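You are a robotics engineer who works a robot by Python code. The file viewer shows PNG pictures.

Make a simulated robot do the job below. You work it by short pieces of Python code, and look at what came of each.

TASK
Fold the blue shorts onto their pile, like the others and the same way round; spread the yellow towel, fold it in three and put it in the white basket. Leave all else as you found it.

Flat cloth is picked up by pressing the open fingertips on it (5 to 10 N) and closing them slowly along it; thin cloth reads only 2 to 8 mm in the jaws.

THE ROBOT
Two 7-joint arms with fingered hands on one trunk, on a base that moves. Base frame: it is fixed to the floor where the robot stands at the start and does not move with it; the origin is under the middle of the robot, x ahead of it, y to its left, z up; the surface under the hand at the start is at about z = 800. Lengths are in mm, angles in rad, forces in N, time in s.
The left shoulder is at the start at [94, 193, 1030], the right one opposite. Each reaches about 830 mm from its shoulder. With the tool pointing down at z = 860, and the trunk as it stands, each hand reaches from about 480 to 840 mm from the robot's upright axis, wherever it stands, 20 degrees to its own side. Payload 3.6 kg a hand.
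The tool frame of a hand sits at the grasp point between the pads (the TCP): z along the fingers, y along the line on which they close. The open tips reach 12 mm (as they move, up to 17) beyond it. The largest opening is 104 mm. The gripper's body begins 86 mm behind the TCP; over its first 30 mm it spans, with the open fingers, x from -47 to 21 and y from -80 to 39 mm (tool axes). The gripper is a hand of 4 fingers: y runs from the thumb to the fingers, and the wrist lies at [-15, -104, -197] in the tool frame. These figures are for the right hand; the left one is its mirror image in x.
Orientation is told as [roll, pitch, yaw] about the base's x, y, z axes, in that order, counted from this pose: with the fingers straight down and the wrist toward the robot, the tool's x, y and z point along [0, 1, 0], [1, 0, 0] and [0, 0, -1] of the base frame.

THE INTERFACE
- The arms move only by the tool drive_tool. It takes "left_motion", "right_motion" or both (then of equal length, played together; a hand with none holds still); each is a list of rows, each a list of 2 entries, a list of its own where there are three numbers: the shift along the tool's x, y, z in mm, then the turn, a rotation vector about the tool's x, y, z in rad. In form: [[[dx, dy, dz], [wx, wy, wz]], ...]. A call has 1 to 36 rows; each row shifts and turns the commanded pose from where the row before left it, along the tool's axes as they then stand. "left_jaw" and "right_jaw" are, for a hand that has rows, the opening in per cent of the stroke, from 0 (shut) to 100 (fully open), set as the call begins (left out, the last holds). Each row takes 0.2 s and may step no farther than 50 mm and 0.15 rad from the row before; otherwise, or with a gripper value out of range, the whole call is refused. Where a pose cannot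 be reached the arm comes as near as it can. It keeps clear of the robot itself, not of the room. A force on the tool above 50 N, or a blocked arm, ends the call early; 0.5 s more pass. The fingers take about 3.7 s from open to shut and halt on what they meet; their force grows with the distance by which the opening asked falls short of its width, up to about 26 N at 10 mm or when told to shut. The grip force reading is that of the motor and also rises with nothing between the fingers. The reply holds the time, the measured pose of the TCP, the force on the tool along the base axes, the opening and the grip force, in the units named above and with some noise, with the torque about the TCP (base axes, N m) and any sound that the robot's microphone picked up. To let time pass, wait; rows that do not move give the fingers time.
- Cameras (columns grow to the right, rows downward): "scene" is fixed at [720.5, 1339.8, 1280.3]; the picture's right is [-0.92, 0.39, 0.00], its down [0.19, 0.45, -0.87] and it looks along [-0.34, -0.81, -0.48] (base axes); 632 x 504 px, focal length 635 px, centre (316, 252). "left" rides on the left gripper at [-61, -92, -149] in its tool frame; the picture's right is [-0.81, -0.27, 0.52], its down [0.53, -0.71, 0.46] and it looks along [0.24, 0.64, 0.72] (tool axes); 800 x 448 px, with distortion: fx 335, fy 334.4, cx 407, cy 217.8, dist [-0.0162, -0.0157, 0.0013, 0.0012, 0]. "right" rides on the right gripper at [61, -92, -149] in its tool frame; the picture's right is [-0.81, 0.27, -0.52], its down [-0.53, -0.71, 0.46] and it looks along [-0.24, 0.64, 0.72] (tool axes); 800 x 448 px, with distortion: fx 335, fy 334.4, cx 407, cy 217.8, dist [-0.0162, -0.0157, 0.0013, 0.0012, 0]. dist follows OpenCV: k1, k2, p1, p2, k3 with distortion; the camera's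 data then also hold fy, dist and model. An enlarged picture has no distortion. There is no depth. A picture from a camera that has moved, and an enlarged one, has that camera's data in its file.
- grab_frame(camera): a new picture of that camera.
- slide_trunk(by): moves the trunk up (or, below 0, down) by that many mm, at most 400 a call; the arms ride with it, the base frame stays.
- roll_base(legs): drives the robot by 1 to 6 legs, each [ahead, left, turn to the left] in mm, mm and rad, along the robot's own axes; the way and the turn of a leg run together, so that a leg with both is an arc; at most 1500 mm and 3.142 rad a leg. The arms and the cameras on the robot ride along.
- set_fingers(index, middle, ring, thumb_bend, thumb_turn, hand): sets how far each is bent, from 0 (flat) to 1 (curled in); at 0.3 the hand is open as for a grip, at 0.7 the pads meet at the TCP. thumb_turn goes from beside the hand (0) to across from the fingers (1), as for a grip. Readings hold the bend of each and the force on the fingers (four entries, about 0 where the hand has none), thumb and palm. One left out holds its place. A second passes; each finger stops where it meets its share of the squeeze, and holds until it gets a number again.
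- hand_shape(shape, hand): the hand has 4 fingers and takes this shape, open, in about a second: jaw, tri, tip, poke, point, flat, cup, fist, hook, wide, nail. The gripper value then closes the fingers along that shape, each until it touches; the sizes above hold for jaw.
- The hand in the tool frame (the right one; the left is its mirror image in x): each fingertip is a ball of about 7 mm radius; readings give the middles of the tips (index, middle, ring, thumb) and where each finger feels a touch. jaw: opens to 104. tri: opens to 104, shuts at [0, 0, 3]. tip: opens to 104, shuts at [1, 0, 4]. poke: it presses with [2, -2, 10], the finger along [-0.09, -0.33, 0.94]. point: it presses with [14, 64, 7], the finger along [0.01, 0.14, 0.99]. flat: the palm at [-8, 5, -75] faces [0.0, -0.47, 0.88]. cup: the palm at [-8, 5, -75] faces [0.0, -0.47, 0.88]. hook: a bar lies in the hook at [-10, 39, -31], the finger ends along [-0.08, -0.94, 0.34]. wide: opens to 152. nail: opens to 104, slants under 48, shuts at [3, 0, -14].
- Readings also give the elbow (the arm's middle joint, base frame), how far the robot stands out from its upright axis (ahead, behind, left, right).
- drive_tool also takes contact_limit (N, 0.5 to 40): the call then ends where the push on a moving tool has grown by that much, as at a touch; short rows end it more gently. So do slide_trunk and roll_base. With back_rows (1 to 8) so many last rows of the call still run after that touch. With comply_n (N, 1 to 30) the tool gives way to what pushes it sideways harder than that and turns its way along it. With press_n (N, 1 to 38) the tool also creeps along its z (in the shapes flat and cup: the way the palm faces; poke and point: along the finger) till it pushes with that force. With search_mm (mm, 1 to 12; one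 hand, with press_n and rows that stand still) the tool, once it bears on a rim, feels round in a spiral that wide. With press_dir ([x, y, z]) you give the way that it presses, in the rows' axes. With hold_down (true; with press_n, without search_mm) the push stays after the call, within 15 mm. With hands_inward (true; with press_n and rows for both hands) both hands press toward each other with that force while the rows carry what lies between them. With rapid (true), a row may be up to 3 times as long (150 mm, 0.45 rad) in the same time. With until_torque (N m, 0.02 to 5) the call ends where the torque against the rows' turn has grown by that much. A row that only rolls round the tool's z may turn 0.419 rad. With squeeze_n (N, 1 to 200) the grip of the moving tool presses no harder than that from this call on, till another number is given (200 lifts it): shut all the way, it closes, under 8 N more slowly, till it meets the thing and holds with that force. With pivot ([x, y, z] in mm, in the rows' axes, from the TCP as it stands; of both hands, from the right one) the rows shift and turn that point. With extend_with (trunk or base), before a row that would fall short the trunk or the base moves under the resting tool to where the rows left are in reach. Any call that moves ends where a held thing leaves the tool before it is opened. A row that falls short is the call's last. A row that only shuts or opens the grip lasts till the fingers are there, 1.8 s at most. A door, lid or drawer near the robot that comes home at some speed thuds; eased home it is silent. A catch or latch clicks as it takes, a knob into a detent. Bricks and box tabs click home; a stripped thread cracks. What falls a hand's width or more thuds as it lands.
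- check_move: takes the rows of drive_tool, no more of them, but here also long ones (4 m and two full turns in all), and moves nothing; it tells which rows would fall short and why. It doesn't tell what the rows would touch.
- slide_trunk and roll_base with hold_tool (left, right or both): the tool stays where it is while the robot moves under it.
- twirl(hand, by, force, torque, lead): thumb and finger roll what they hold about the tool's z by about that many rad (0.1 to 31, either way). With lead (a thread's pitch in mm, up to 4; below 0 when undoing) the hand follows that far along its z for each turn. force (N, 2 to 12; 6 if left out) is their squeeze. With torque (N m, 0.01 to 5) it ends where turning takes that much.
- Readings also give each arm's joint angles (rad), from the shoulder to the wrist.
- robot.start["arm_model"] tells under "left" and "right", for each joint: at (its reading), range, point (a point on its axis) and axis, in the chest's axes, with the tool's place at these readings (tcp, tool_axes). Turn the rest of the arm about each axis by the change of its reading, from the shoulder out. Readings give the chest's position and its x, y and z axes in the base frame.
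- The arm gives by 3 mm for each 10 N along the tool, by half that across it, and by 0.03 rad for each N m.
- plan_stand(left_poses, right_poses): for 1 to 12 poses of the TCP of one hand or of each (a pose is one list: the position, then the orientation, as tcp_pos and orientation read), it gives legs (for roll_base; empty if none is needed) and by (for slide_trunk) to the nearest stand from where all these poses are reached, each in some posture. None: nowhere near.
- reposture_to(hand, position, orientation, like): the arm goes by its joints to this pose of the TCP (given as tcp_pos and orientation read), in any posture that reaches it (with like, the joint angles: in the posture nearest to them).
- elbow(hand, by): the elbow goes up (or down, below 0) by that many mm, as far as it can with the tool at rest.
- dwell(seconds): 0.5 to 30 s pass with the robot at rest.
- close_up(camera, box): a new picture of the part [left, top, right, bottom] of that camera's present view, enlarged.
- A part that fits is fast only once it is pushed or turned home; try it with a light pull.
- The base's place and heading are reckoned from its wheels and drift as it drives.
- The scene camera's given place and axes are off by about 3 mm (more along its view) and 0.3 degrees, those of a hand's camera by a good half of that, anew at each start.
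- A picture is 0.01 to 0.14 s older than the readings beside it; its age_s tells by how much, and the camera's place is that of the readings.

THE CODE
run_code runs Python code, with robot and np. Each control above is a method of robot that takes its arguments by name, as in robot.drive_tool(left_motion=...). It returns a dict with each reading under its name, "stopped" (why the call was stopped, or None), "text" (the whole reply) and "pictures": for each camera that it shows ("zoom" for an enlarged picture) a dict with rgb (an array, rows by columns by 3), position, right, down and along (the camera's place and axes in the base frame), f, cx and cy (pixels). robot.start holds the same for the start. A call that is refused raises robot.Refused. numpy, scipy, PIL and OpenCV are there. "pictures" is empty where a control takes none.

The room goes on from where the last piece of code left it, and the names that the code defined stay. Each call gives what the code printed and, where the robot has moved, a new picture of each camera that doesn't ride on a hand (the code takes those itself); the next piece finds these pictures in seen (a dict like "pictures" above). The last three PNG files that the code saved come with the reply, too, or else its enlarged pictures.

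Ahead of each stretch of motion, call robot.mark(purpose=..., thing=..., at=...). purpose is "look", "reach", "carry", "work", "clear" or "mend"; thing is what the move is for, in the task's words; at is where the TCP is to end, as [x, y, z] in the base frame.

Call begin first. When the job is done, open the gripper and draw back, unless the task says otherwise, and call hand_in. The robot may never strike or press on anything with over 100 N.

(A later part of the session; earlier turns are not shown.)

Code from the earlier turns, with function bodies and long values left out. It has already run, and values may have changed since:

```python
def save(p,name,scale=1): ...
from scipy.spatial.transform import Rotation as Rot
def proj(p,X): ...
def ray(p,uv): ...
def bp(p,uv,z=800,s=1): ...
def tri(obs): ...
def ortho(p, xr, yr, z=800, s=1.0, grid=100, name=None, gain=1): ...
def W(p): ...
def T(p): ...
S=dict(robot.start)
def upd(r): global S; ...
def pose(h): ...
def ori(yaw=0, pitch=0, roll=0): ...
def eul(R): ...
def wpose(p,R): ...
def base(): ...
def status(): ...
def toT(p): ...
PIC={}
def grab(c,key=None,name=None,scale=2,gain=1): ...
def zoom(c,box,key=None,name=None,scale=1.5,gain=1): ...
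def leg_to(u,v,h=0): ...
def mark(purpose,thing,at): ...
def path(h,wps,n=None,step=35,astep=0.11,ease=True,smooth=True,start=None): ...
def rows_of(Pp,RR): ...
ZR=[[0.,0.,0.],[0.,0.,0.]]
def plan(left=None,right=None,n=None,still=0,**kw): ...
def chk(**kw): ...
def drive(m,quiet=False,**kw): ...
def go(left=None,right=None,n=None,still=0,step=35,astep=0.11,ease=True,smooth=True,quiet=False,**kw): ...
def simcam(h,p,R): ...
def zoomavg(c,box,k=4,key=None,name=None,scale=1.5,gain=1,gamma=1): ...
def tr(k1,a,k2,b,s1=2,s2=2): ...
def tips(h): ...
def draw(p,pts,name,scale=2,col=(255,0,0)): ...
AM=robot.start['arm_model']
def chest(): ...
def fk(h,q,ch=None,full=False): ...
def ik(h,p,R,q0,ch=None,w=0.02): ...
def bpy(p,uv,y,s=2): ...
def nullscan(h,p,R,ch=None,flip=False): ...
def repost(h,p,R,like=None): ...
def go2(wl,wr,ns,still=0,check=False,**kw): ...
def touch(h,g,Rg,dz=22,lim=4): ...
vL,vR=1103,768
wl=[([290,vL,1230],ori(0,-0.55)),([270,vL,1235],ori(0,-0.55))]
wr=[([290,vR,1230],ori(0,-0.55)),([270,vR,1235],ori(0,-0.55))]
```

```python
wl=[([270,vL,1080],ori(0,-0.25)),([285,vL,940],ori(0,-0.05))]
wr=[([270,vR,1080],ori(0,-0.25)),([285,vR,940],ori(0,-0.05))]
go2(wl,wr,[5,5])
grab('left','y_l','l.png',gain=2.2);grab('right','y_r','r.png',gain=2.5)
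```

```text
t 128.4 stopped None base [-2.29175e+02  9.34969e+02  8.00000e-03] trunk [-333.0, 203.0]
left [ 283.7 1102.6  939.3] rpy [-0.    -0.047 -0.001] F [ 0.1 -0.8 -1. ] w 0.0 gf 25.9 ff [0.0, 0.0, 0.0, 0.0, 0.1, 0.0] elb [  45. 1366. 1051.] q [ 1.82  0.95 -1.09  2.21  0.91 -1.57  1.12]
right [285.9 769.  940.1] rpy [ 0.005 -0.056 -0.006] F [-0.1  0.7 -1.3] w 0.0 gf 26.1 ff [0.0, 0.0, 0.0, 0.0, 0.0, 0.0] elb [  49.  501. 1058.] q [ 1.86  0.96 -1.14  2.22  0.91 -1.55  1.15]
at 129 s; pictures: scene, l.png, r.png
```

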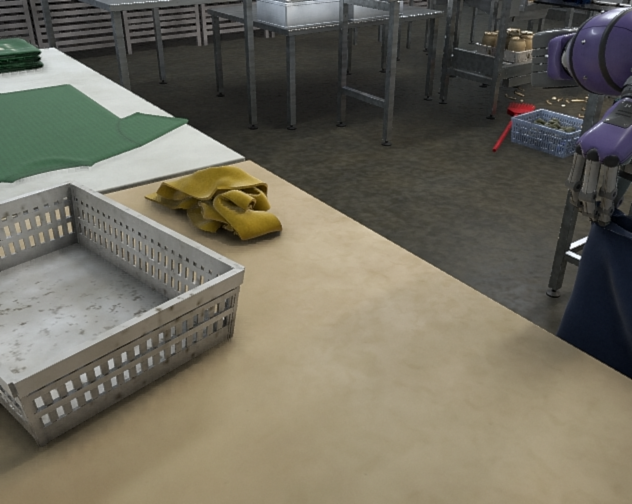

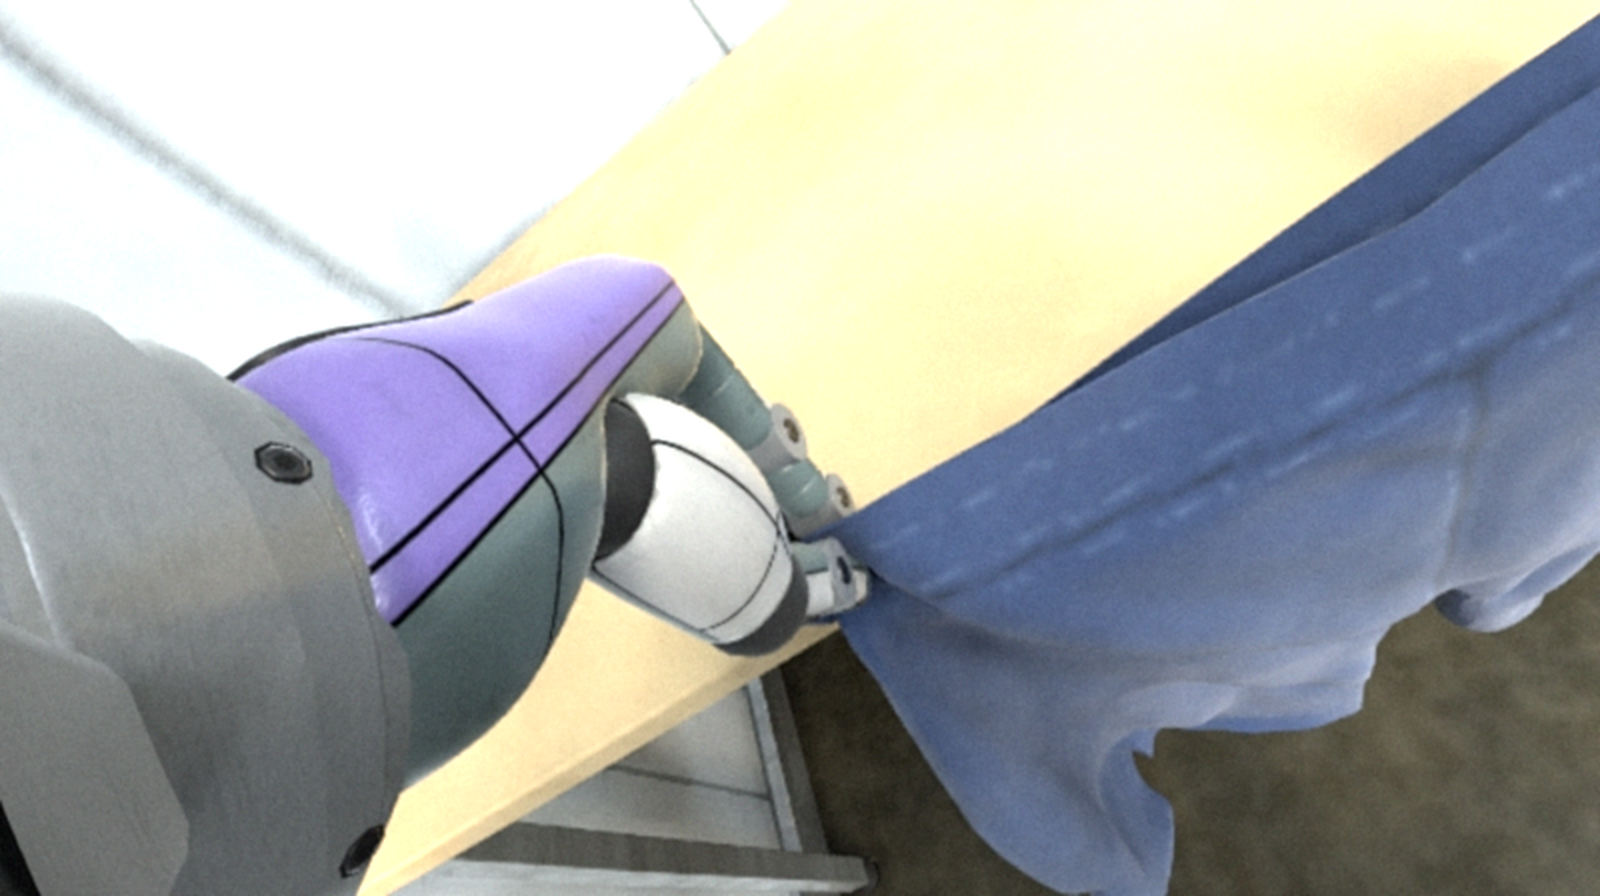

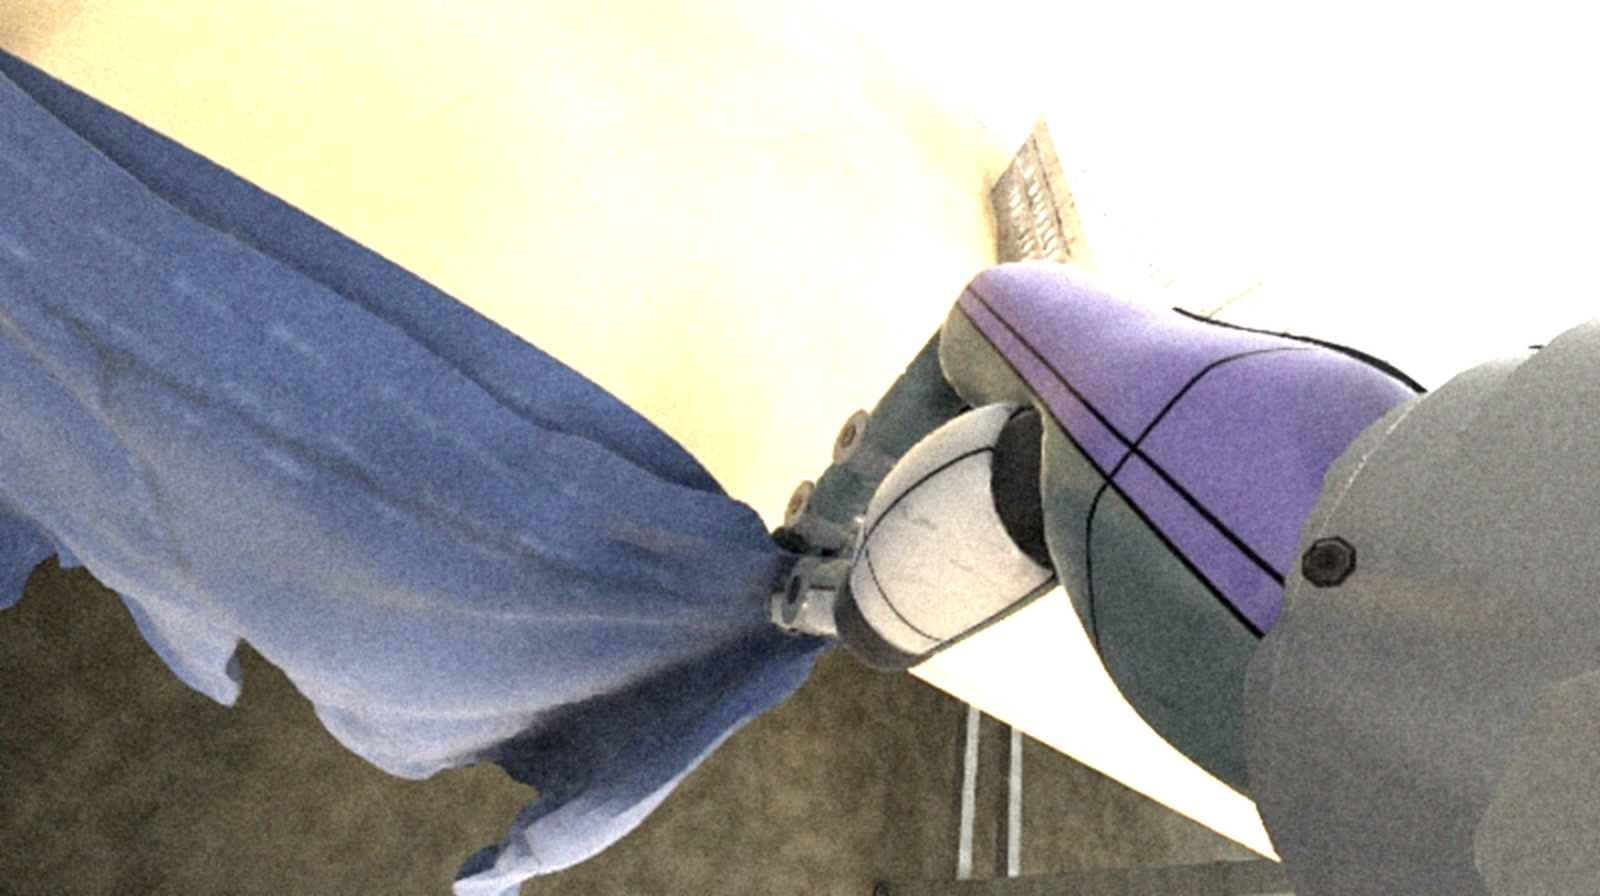

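```python
mark('work','blue shorts',[875,vR,830])
wl=[([380,vL,865],ori(0,-0.05)),([545,vL,845],ori(0,-0.1))]
wr=[([380,vR,865],ori(0,-0.05)),([545,vR,845],ori(0,-0.1))]
go2(wl,wr,[6,8])
bu,bv,bh=base()
r=upd(robot.roll_base(legs=[leg_to(bu+300,bv,bh)]));status()
grab('scene','z_s','s.png',gain=1.5)
grab('left','z_l','l.png',gain=2.2);grab('right','z_r','r.png',gain=2.5)
```

```text
t 132.6 stopped None base [-2.29153e+02  9.35066e+02  8.00000e-03] trunk [-333.0, 203.0]
left [ 545.3 1102.4  846.2] rpy [-0.002 -0.103  0.003] F [-1.3 -0.6 -0.4] w 0.0 gf 26.2 ff [0.1, 0.0, 0.0, 0.1, 0.0, 0.0] elb [ 146. 1205. 1034.] q [ 1.87  0.34 -1.18  0.8   0.85 -0.92  0.52]
right [544.8 769.1 845.4] rpy [ 0.    -0.099 -0.001] F [-1.1  0.2 -0.3] w 0.0 gf 26.1 ff [0.0, 0.0, 0.2, 0.0, 0.0, 0.0] elb [ 148.  661. 1034.] q [ 1.87  0.35 -1.2   0.82  0.85 -0.93  0.54]
t 135.0 stopped None base [5.44190e+01 9.34704e+02 2.10000e-02] trunk [-334.0, 202.0]
left [ 830.6 1113.6  845.5] rpy [-0.002 -0.105  0.015] F [ 0.3 -0.5 -0.2] w 0.0 gf 25.7 ff [0.1, 0.1, 0.0, 0.0, 0.0, 0.0] elb [ 429. 1212. 1033.] q [ 1.87  0.34 -1.19  0.8   0.84 -0.92  0.52]
right [834.3 779.9 844.1] rpy [-0.002 -0.101  0.012] F [ 0.   0.6 -0.5] w 0.0 gf 26.8 ff [0.0, 0.0, 0.0, 0.0, 0.1, 0.0] elb [ 438.  666. 1033.] q [ 1.87  0.35 -1.2   0.82  0.84 -0.93  0.54]
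at 135 s; pictures: scene, s.png, l.png, r.png
```

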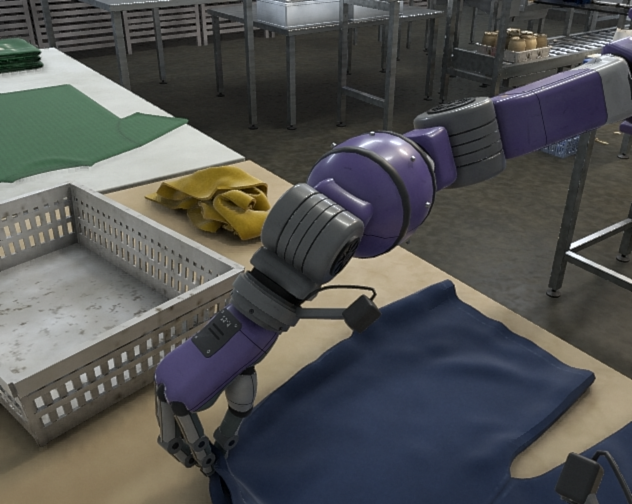

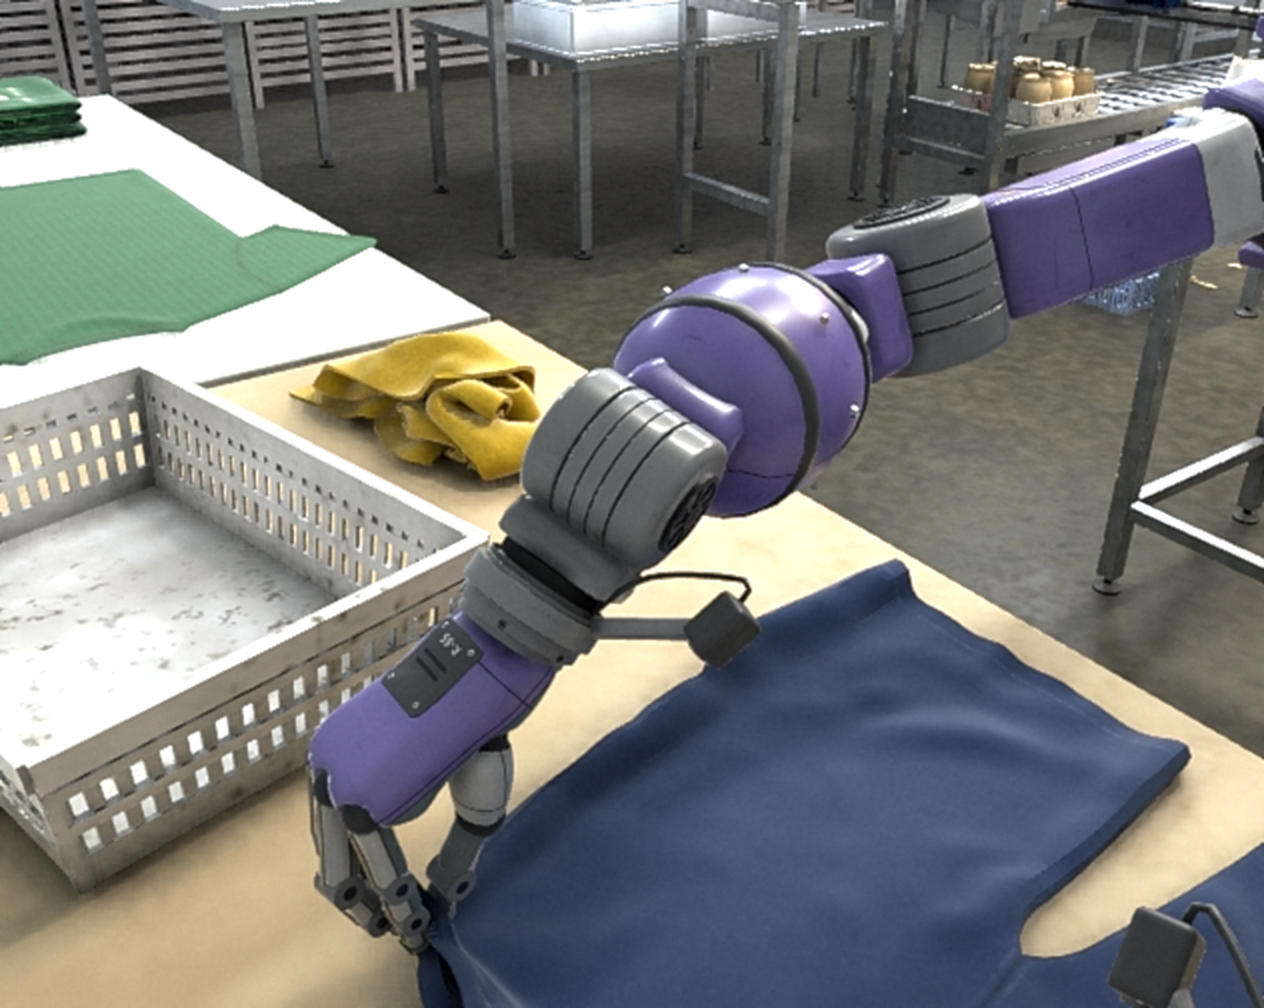

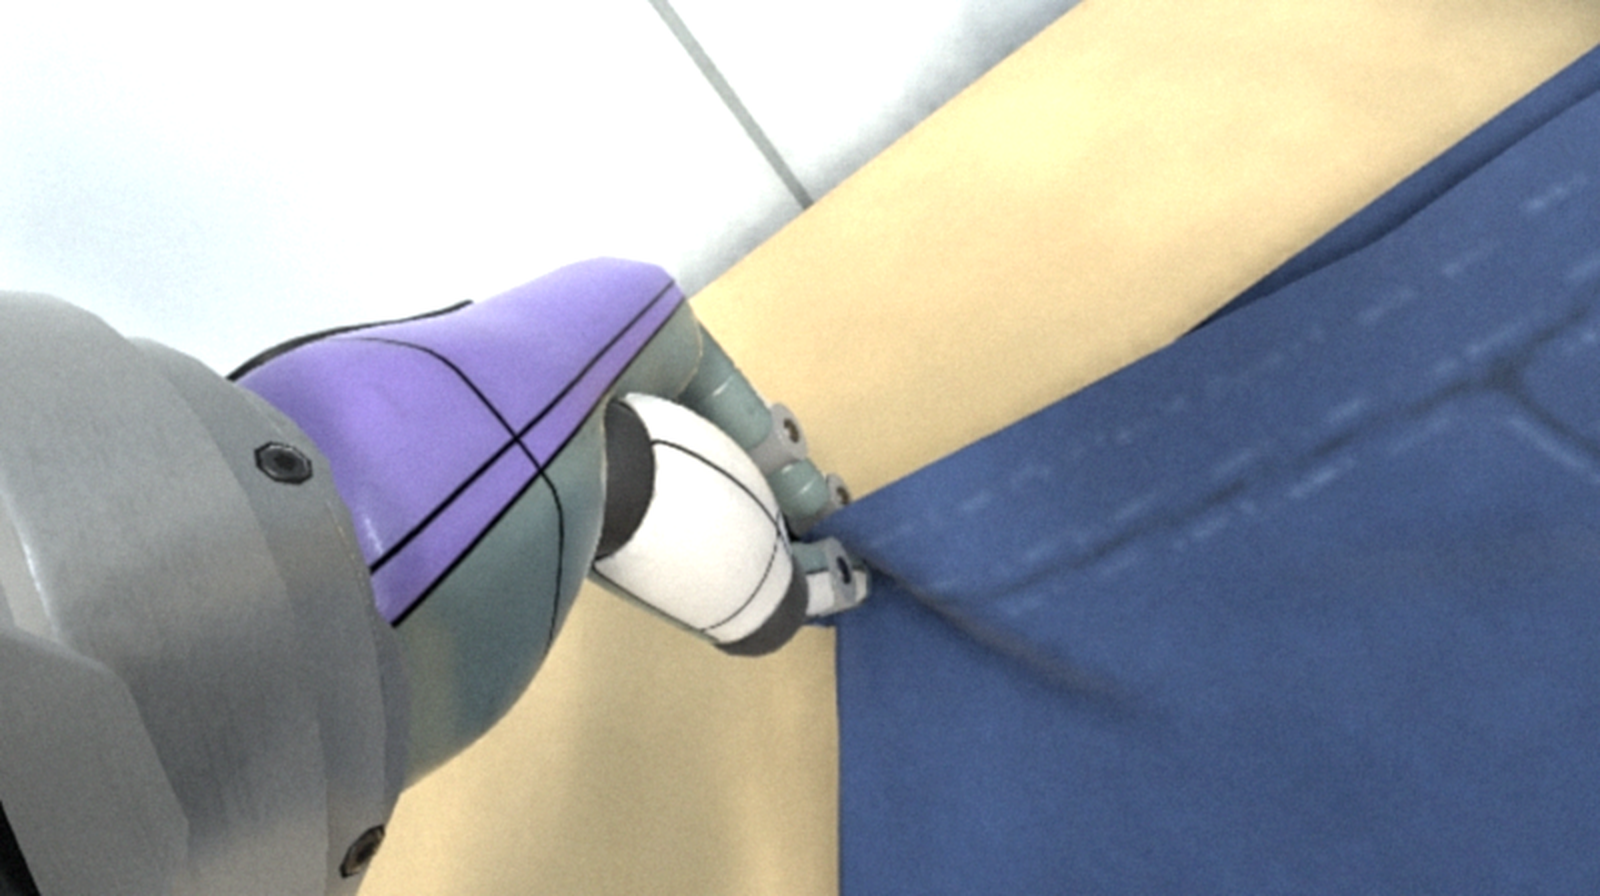

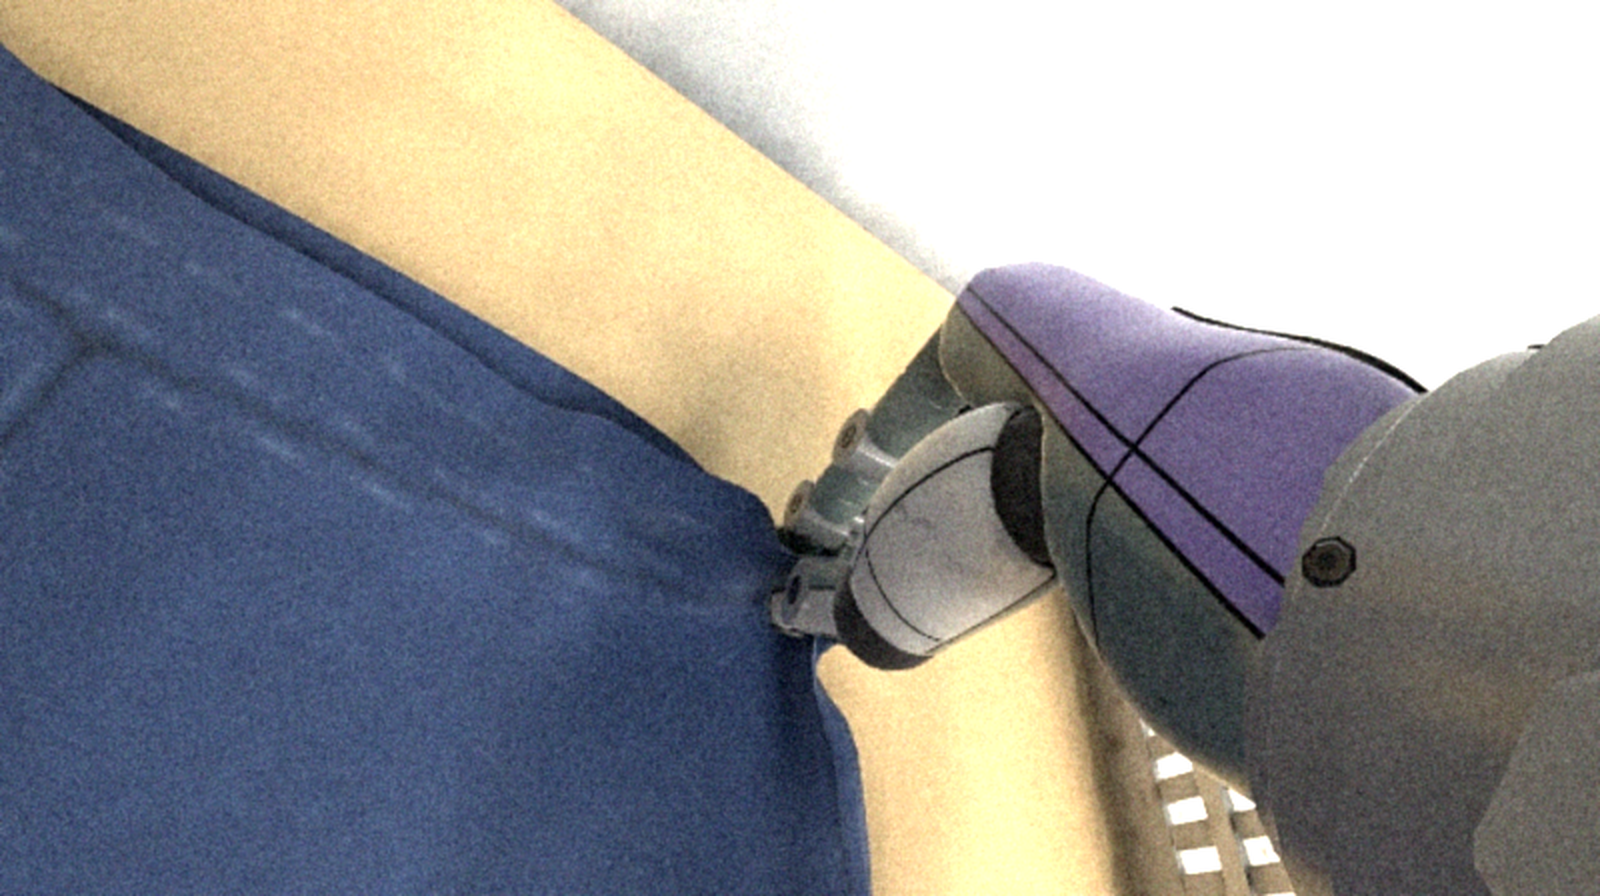

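```python
ortho(PIC['z_s'],(330,900),(550,1050),z=803,s=1.8,grid=50,name='o1.png',gain=1.8)
for n,uv in [('outer hem',(898,562)),('inner hem',(1190,750)),('crotch',(1020,945))]: print(n,np.round(bp(PIC['z_s'],uv,806,2)))
for uv in [(700,440),(1264,760)]: print('edge',np.round(bp(PIC['z_s'],uv,798,2)))
```

```text
outer hem [390. 635. 806.]
inner hem [403. 877. 806.]
crotch [595. 914. 806.]
edge [372. 385. 798.]
edge [367. 902. 798.]
at 135 s; pictures: o1.png
```

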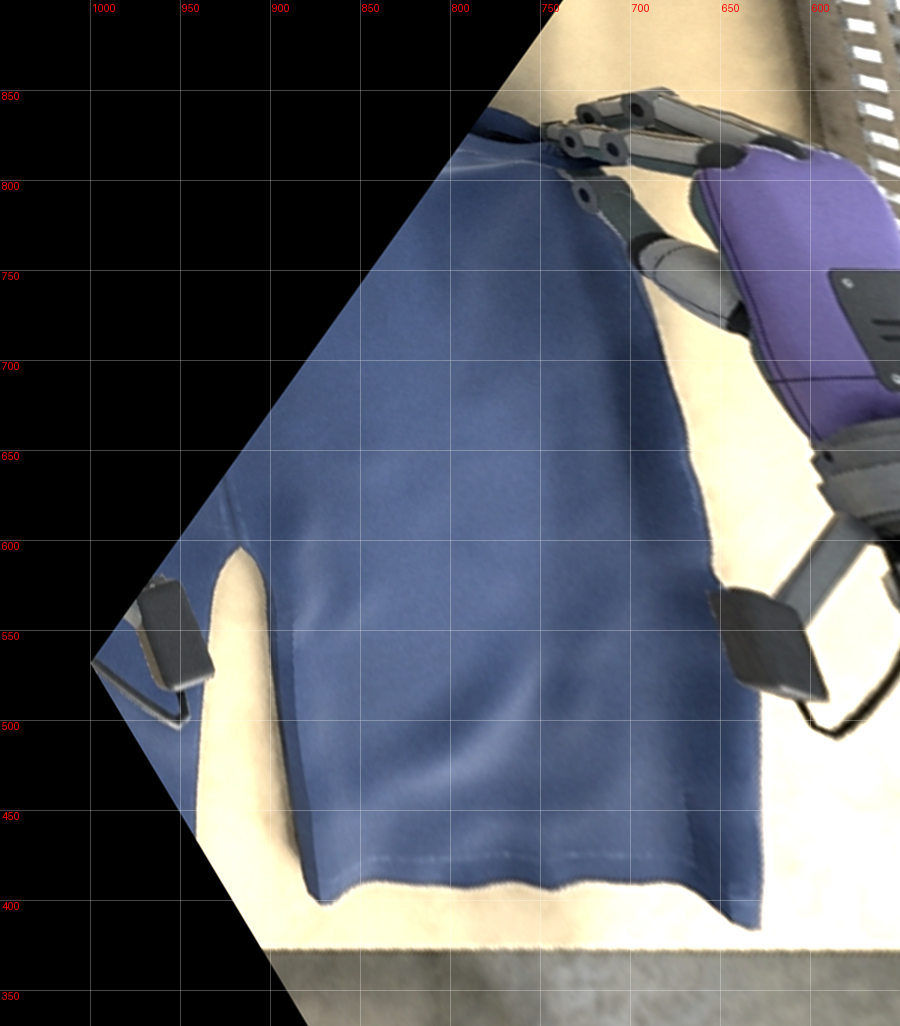

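```python
go2([([840,1116,820],ori(0,-0.05))],[([842,777,820],ori(0,-0.05))],[3],quiet=True)
mark('clear','blue shorts',[845,770,870])
drive({'right_motion':[ZR]*2},right_jaw=35,quiet=True)
wr=[([848,772,870],ori(0.05,-0.05)),([700,800,980],ori(0.4,0.0)),([520,880,1010],ori(0.85,0.1))]
mark('reach','blue shorts',wr[-1][0])
go2(None,wr,[3,6,6],right_jaw=45)
grab('right','A_r','r.png',gain=2.5);grab('scene','A_s')
ortho(PIC['A_r'],(330,900),(700,1350),z=805,s=1.6,grid=50,name='o1.png',gain=2.5)
ortho(PIC['A_s'],(330,900),(550,1050),z=803,s=1.6,grid=50,name='o2.png',gain=1.8)
```

```text
t 141.0 stopped None base [5.48310e+01 9.34716e+02 2.10000e-02] trunk [-334.0, 202.0]
left [ 839.4 1116.2  820.9] rpy [-0.    -0.051  0.005] F [ 0.  -0.4  1. ] w 0.0 gf 26.0 ff [0.0, 0.0, 0.0, 0.0, 0.1, 0.1] elb [ 440. 1168. 1040.] q [ 1.89  0.19 -1.15  0.47  0.94 -0.84  0.3 ]
right [ 519.5  880.1 1009.9] rpy [-0.002  0.098  0.846] F [0.  0.  0.2] w 45.5 gf 0.0 ff [0.1, 0.0, 0.0, 0.0, 0.0, 0.0] elb [ 396.  561. 1086.] q [ 2.    0.72 -1.02  2.07  1.45 -1.54  0.47]
at 141 s; pictures: scene, r.png, o1.png, o2.png
```

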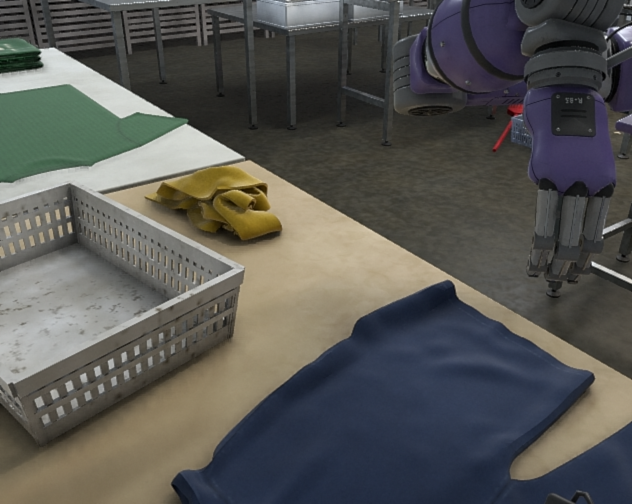

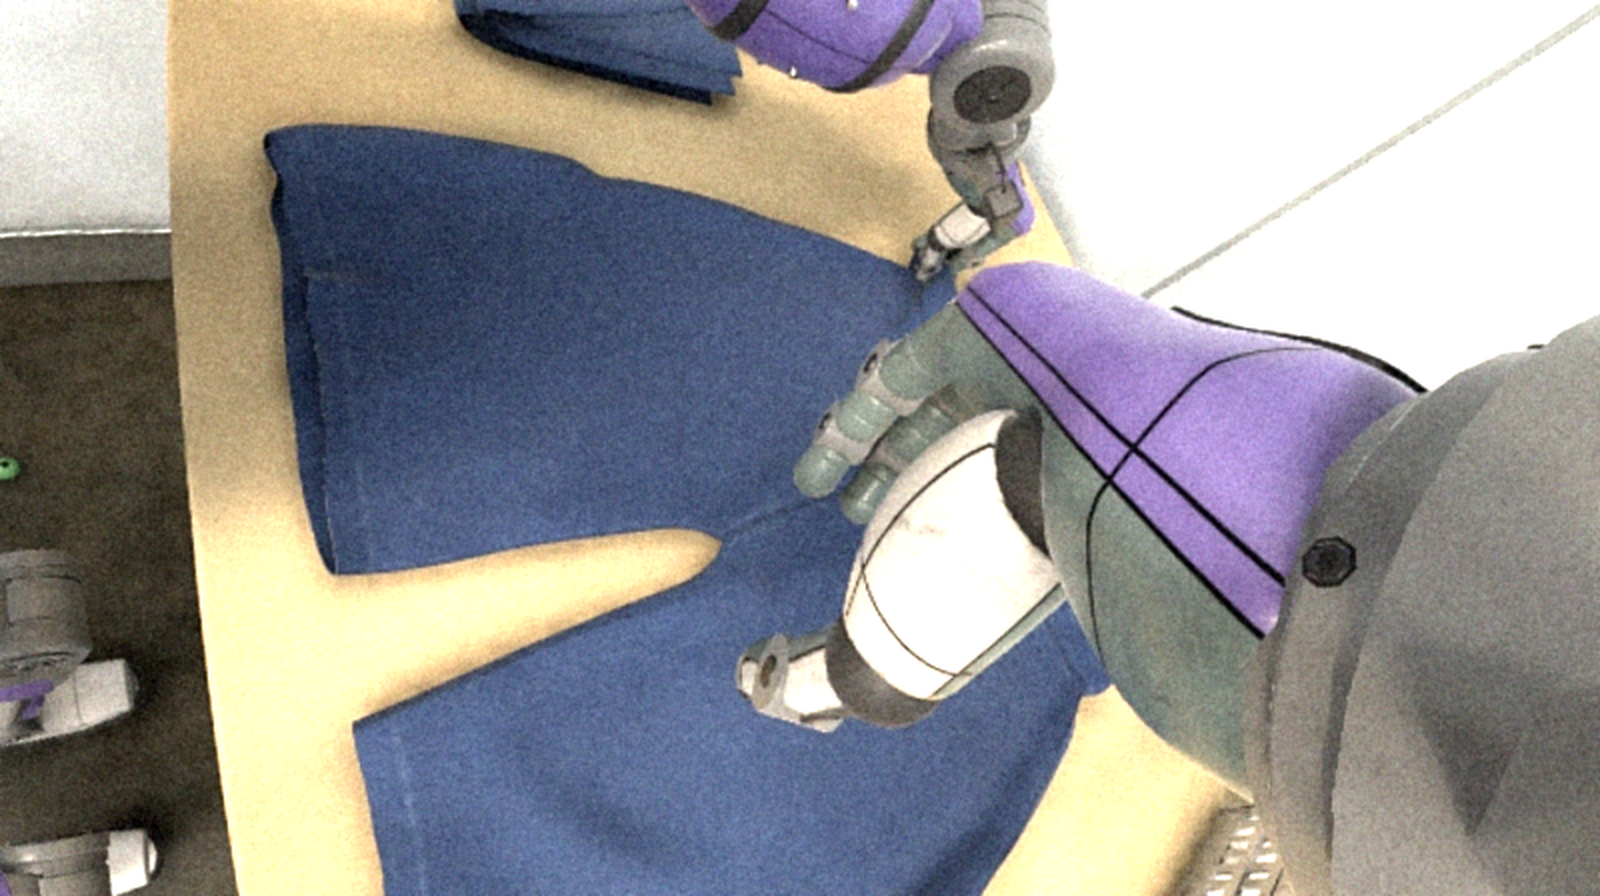

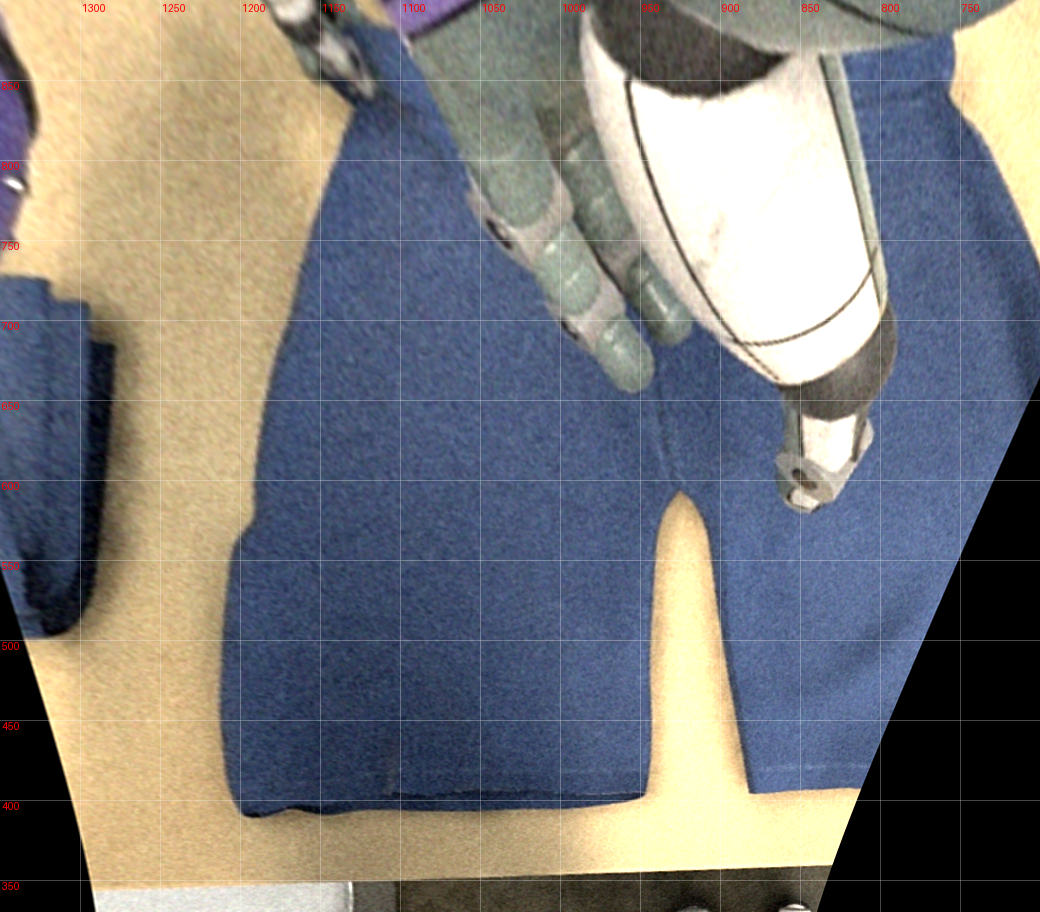

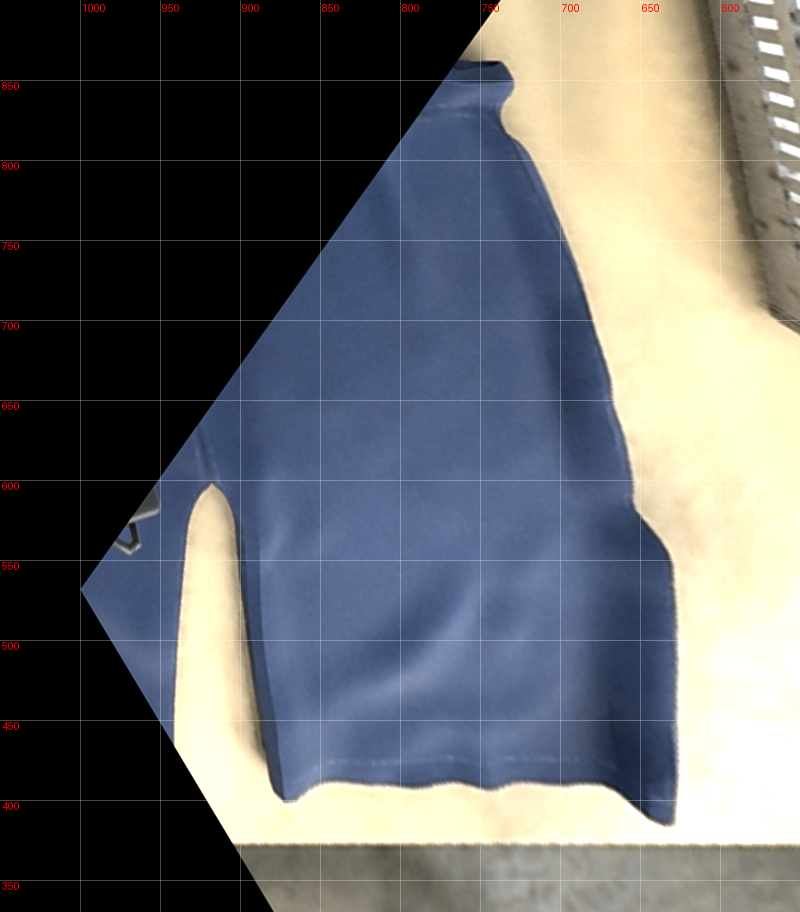

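```python
def chest_at(u,v,h):
    c,C=chest();bu,bv,bh=base();Z=Rot.from_euler('z',h-bh).as_matrix()
    return np.array([u,v,0])+Z@(c-np.array([bu,bv,0])),Z@C
def margin(h,q):
    lo,hi=np.array(AM[h]['range']).T;return float(np.min(np.minimum(q-lo,hi-q)))
def ikr(h,p,R,ch):
    q,e,a=ik(h,np.array(p,float),R,np.array(S[h+'_joint angles']),ch,w=0.005)
    return q,e,a
import itertools,time
t0=time.time()
for hh,bu_,v0,D in [(0,100,1100,280),(-0.2,100,1180,280),(-0.35,110,1250,280),(-0.35,130,1230,280),(-0.5,130,1300,280)]:
    print('h',hh,bu_,v0,D)
    a=chest_at(bu_,v0,hh);b=chest_at(bu_,v0-D,hh)
    for name,h,p,R,ch in [('L0','left',[840,1116,820],ori(0,-0.05),a),('R0','right',[420,1175,814],ori(1.4),a),('R1','right',[425,1080,950],ori(1.4),a),('L3','left',[842,778,830],ori(-0.1,-0.1,0.35),b),('R3','right',[432,680,830],ori(1.4),b)]:
        q,e,an=ikr(h,p,R,ch);print('  ',name,np.round(q,2),round(e,1),round(an,2),'elb',np.round(fk(h,q,ch,True)[2][3]))
print(time.time()-t0, ori(0,0,0.35)[:,2])
```

```text
h 0 100 1100 280
   L0 [ 1.84  0.09 -1.25  0.83  0.67 -1.06  0.81] 0.0 0.0 elb [ 486. 1293. 1021.]
   R0 [ 1.57  0.49 -1.39  2.3   0.93 -1.2   0.32] 0.0 0.0 elb [430. 786. 954.]
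   R1 [ 1.79  0.77 -1.01  2.48  1.51 -1.33  0.24] 0.0 0.0 elb [ 415.  707. 1037.]
   L3 [ 1.95 -0.38 -1.49  0.19  0.66 -0.97  0.66] 1.6 0.0 elb [ 459.  870. 1054.]
   R3 [ 1.54  1.32 -1.25  2.44  1.51 -0.9  -0.39] 0.0 0.0 elb [ 273.  332. 1052.]
h -0.2 100 1180 280
   L0 [ 1.81  0.23 -1.22  0.96  0.6  -1.17  0.98] 0.0 0.0 elb [ 520. 1335. 1014.]
   R0 [ 1.59  0.54 -1.38  2.28  1.12 -1.14  0.04] 0.0 0.0 elb [354. 792. 961.]
   R1 [ 1.74  0.78 -0.96  2.36  1.67 -1.35 -0.09] 0.0 0.0 elb [ 323.  730. 1028.]
   L3 [ 1.96 -0.29 -1.48  0.19  0.62 -1.05  0.76] 0.9 0.0 elb [ 477.  898. 1054.]
   R3 [ 1.48  1.2  -1.1   2.22  1.72 -1.08 -0.74] 0.0 0.0 elb [ 201.  396. 1029.]
h -0.35 110 1250 280
   L0 [ 1.79  0.3  -1.21  1.03  0.55 -1.26  1.1 ] 0.0 0.0 elb [ 551. 1362. 1011.]
   R0 [ 1.58  0.61 -1.33  2.26  1.29 -1.14 -0.22] 0.0 0.0 elb [288. 814. 965.]
   R1 [ 1.7   0.79 -0.9   2.26  1.78 -1.43 -0.35] 0.0 0.0 elb [ 259.  772. 1020.]
   L3 [ 1.97 -0.25 -1.53  0.19  0.66 -1.11  0.85] 2.8 0.01 elb [ 492.  923. 1054.]
   R3 [ 1.44  1.08 -0.98  2.03  1.8  -1.28 -0.97] 0.0 0.0 elb [ 162.  465. 1008.]
h -0.35 130 1230 280
   L0 [ 1.74  0.39 -1.18  1.23  0.52 -1.34  1.14] 0.0 0.0 elb [ 570. 1375.  999.]
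   R0 [ 1.58  0.57 -1.38  2.32  1.2  -1.15 -0.1 ] 0.0 0.0 elb [316. 803. 961.]
   R1 [ 1.71  0.77 -0.92  2.34  1.76 -1.4  -0.25] 0.0 0.0 elb [ 284.  754. 1021.]
   L3 [ 1.9   0.02 -1.41  0.76  0.49 -1.37  0.99] 0.0 0.0 elb [ 554.  976. 1036.]
   R3 [ 1.45  1.12 -1.03  2.14  1.78 -1.21 -0.9 ] 0.0 0.0 elb [ 172.  442. 1015.]
h -0.5 130 1300 280
   L0 [ 1.75  0.43 -1.17  1.18  0.51 -1.38  1.21] 0.0 0.0 elb [ 590. 1386. 1002.]
   R0 [ 1.57  0.6  -1.3   2.22  1.4  -1.19 -0.42] 0.0 0.0 elb [242. 844. 962.]
   R1 [ 1.69  0.72 -0.88  2.16  1.84 -1.52 -0.53] 0.0 0.0 elb [ 223.  813. 1012.]
   L3 [ 1.93 -0.02 -1.43  0.53  0.53 -1.33  0.99] 0.0 0.0 elb [ 547.  970. 1045.]
   R3 [ 1.47  0.93 -0.94  1.87  1.8  -1.44 -1.11] 0.0 0.0 elb [147. 522. 989.]
2.173865795135498 [ 0.          0.34289781 -0.93937271]
at 141 s; pictures: none, as the robot has not moved
```

```python
mark('reach','blue shorts',[420,1175,814])
r=upd(robot.roll_base(legs=[leg_to(125,1240,-0.35)],hold_tool='left'));status()
Rg=ori(1.45);g=np.array([418,1180,826.])
print(go2(None,[([450,1130,930],ori(1.2)),(g+[0,0,45],Rg),(g,Rg)],[6,4,3],check=True))
grab('right','B_r','r.png',gain=2.5)
```

```text
t 148.0 stopped None base [ 1.236700e+02  1.236267e+03 -3.500000e-01] trunk [-334.0, 202.0]
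left [ 836.6 1115.7  821.2] rpy [ 0.002 -0.051  0.008] F [-0.2 -0.4  0.5] w 0.0 gf 25.8 ff [0.1, 0.0, 0.1, 0.0, 0.0, 0.0] elb [ 565. 1373. 1010.] q [ 1.8   0.37 -1.25  1.17  0.57 -1.31  1.17]
right [ 536.9 1019.1 1009.9] rpy [0.002 0.098 0.483] F [-0.2 -0.4  0.1] w 45.5 gf 0.0 ff [0.0, 0.0, 0.1, 0.0, 0.1, 0.0] elb [ 308.  765. 1085.] q [ 2.01  0.72 -1.02  2.07  1.45 -1.54  0.47]
32 0.13 every row is in reach
right fingertips at the last pose, as now bent (base frame): [[146.0, 1272.0, 822.0], [163.0, 1274.0, 822.0], [179.0, 1276.0, 826.0], [157.0, 1211.0, 823.0]]
True
at 148 s; pictures: scene, r.png
```

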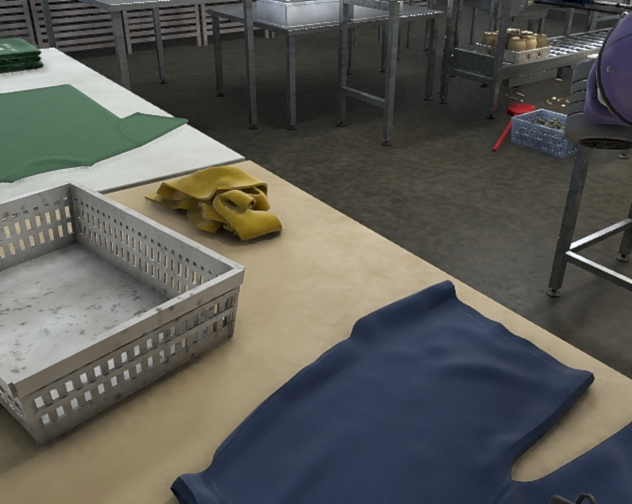

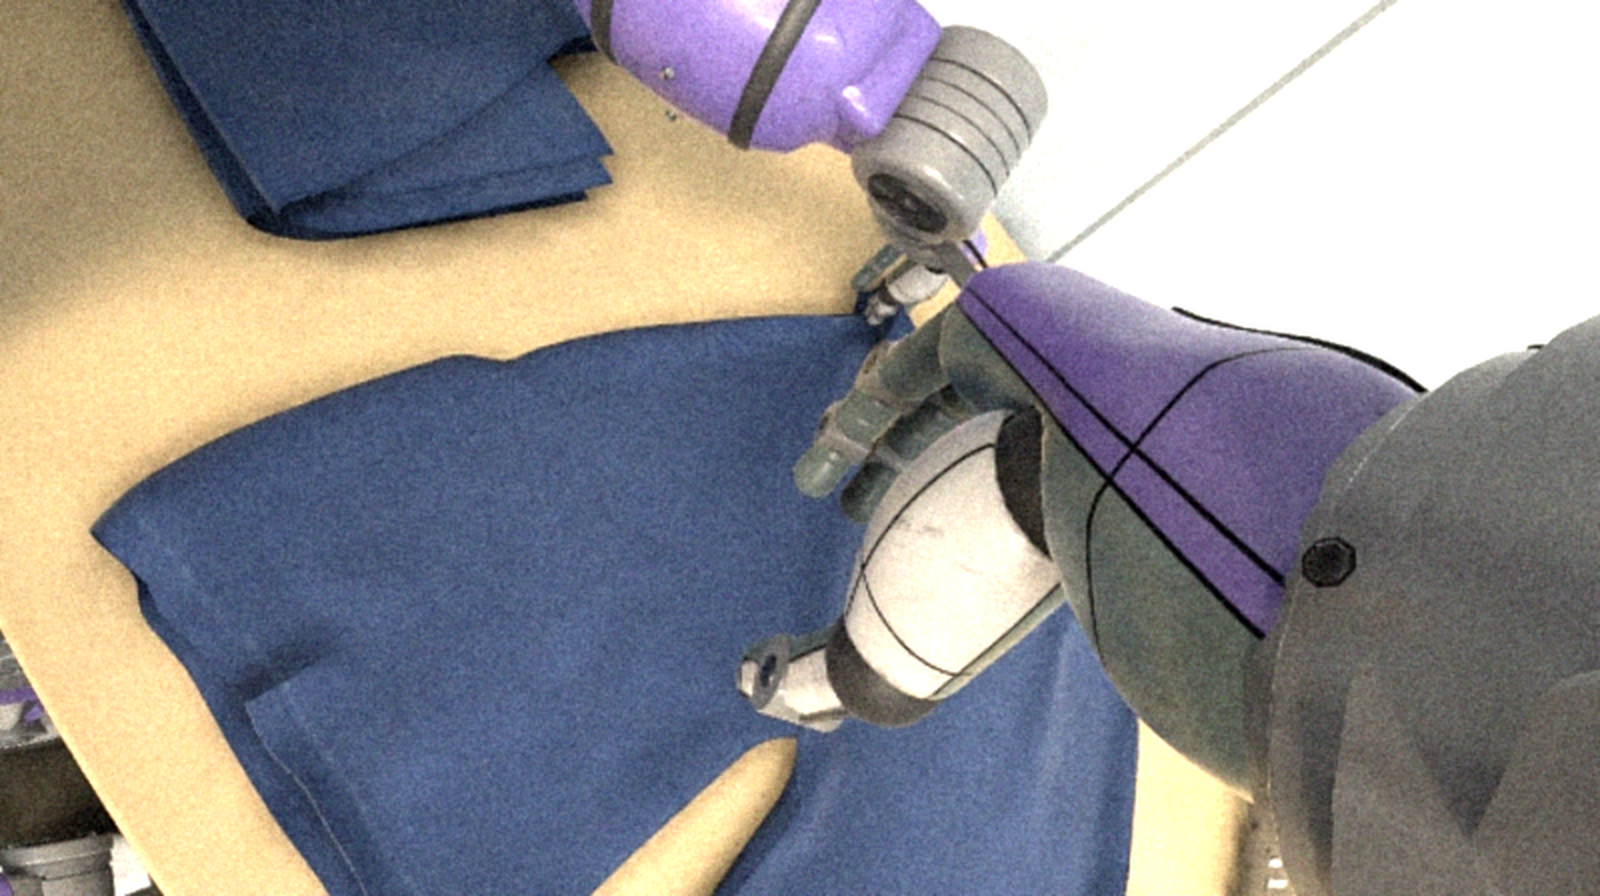

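```python
print(np.round(bp(PIC['B_r'],(92,530),815,2)),tr('A_r',(265,140),'B_r',(92,530)))
go2(None,[([450,1130,930],ori(1.2)),(g+[0,-5,50],Rg)],[6,4])
p=grab('right','C_r','r.png',gain=2.5)
```

```text
[ 389. 1182.  815.] ([390.0, 1180.0, 820.0], 0.8)
t 150.5 stopped None base [ 1.236910e+02  1.236365e+03 -3.500000e-01] trunk [-334.0, 202.0]
left [ 836.5 1115.6  821.4] rpy [ 0.002 -0.051  0.008] F [-0.2 -0.3  0.4] w 0.0 gf 25.7 ff [0.0, 0.0, 0.0, 0.0, 0.1, 0.1] elb [ 565. 1373. 1011.] q [ 1.8   0.37 -1.25  1.17  0.57 -1.31  1.17]
right [ 418.  1175.4  876.1] rpy [-0.002  0.003  1.452] F [ 0.2 -0.1  0.2] w 45.5 gf 0.1 ff [0.1, 0.0, 0.1, 0.0, 0.1, 0.0] elb [329. 811. 984.] q [ 1.66  0.54 -1.22  2.33  1.41 -1.27 -0.11]
at 150 s; pictures: scene, r.png
```

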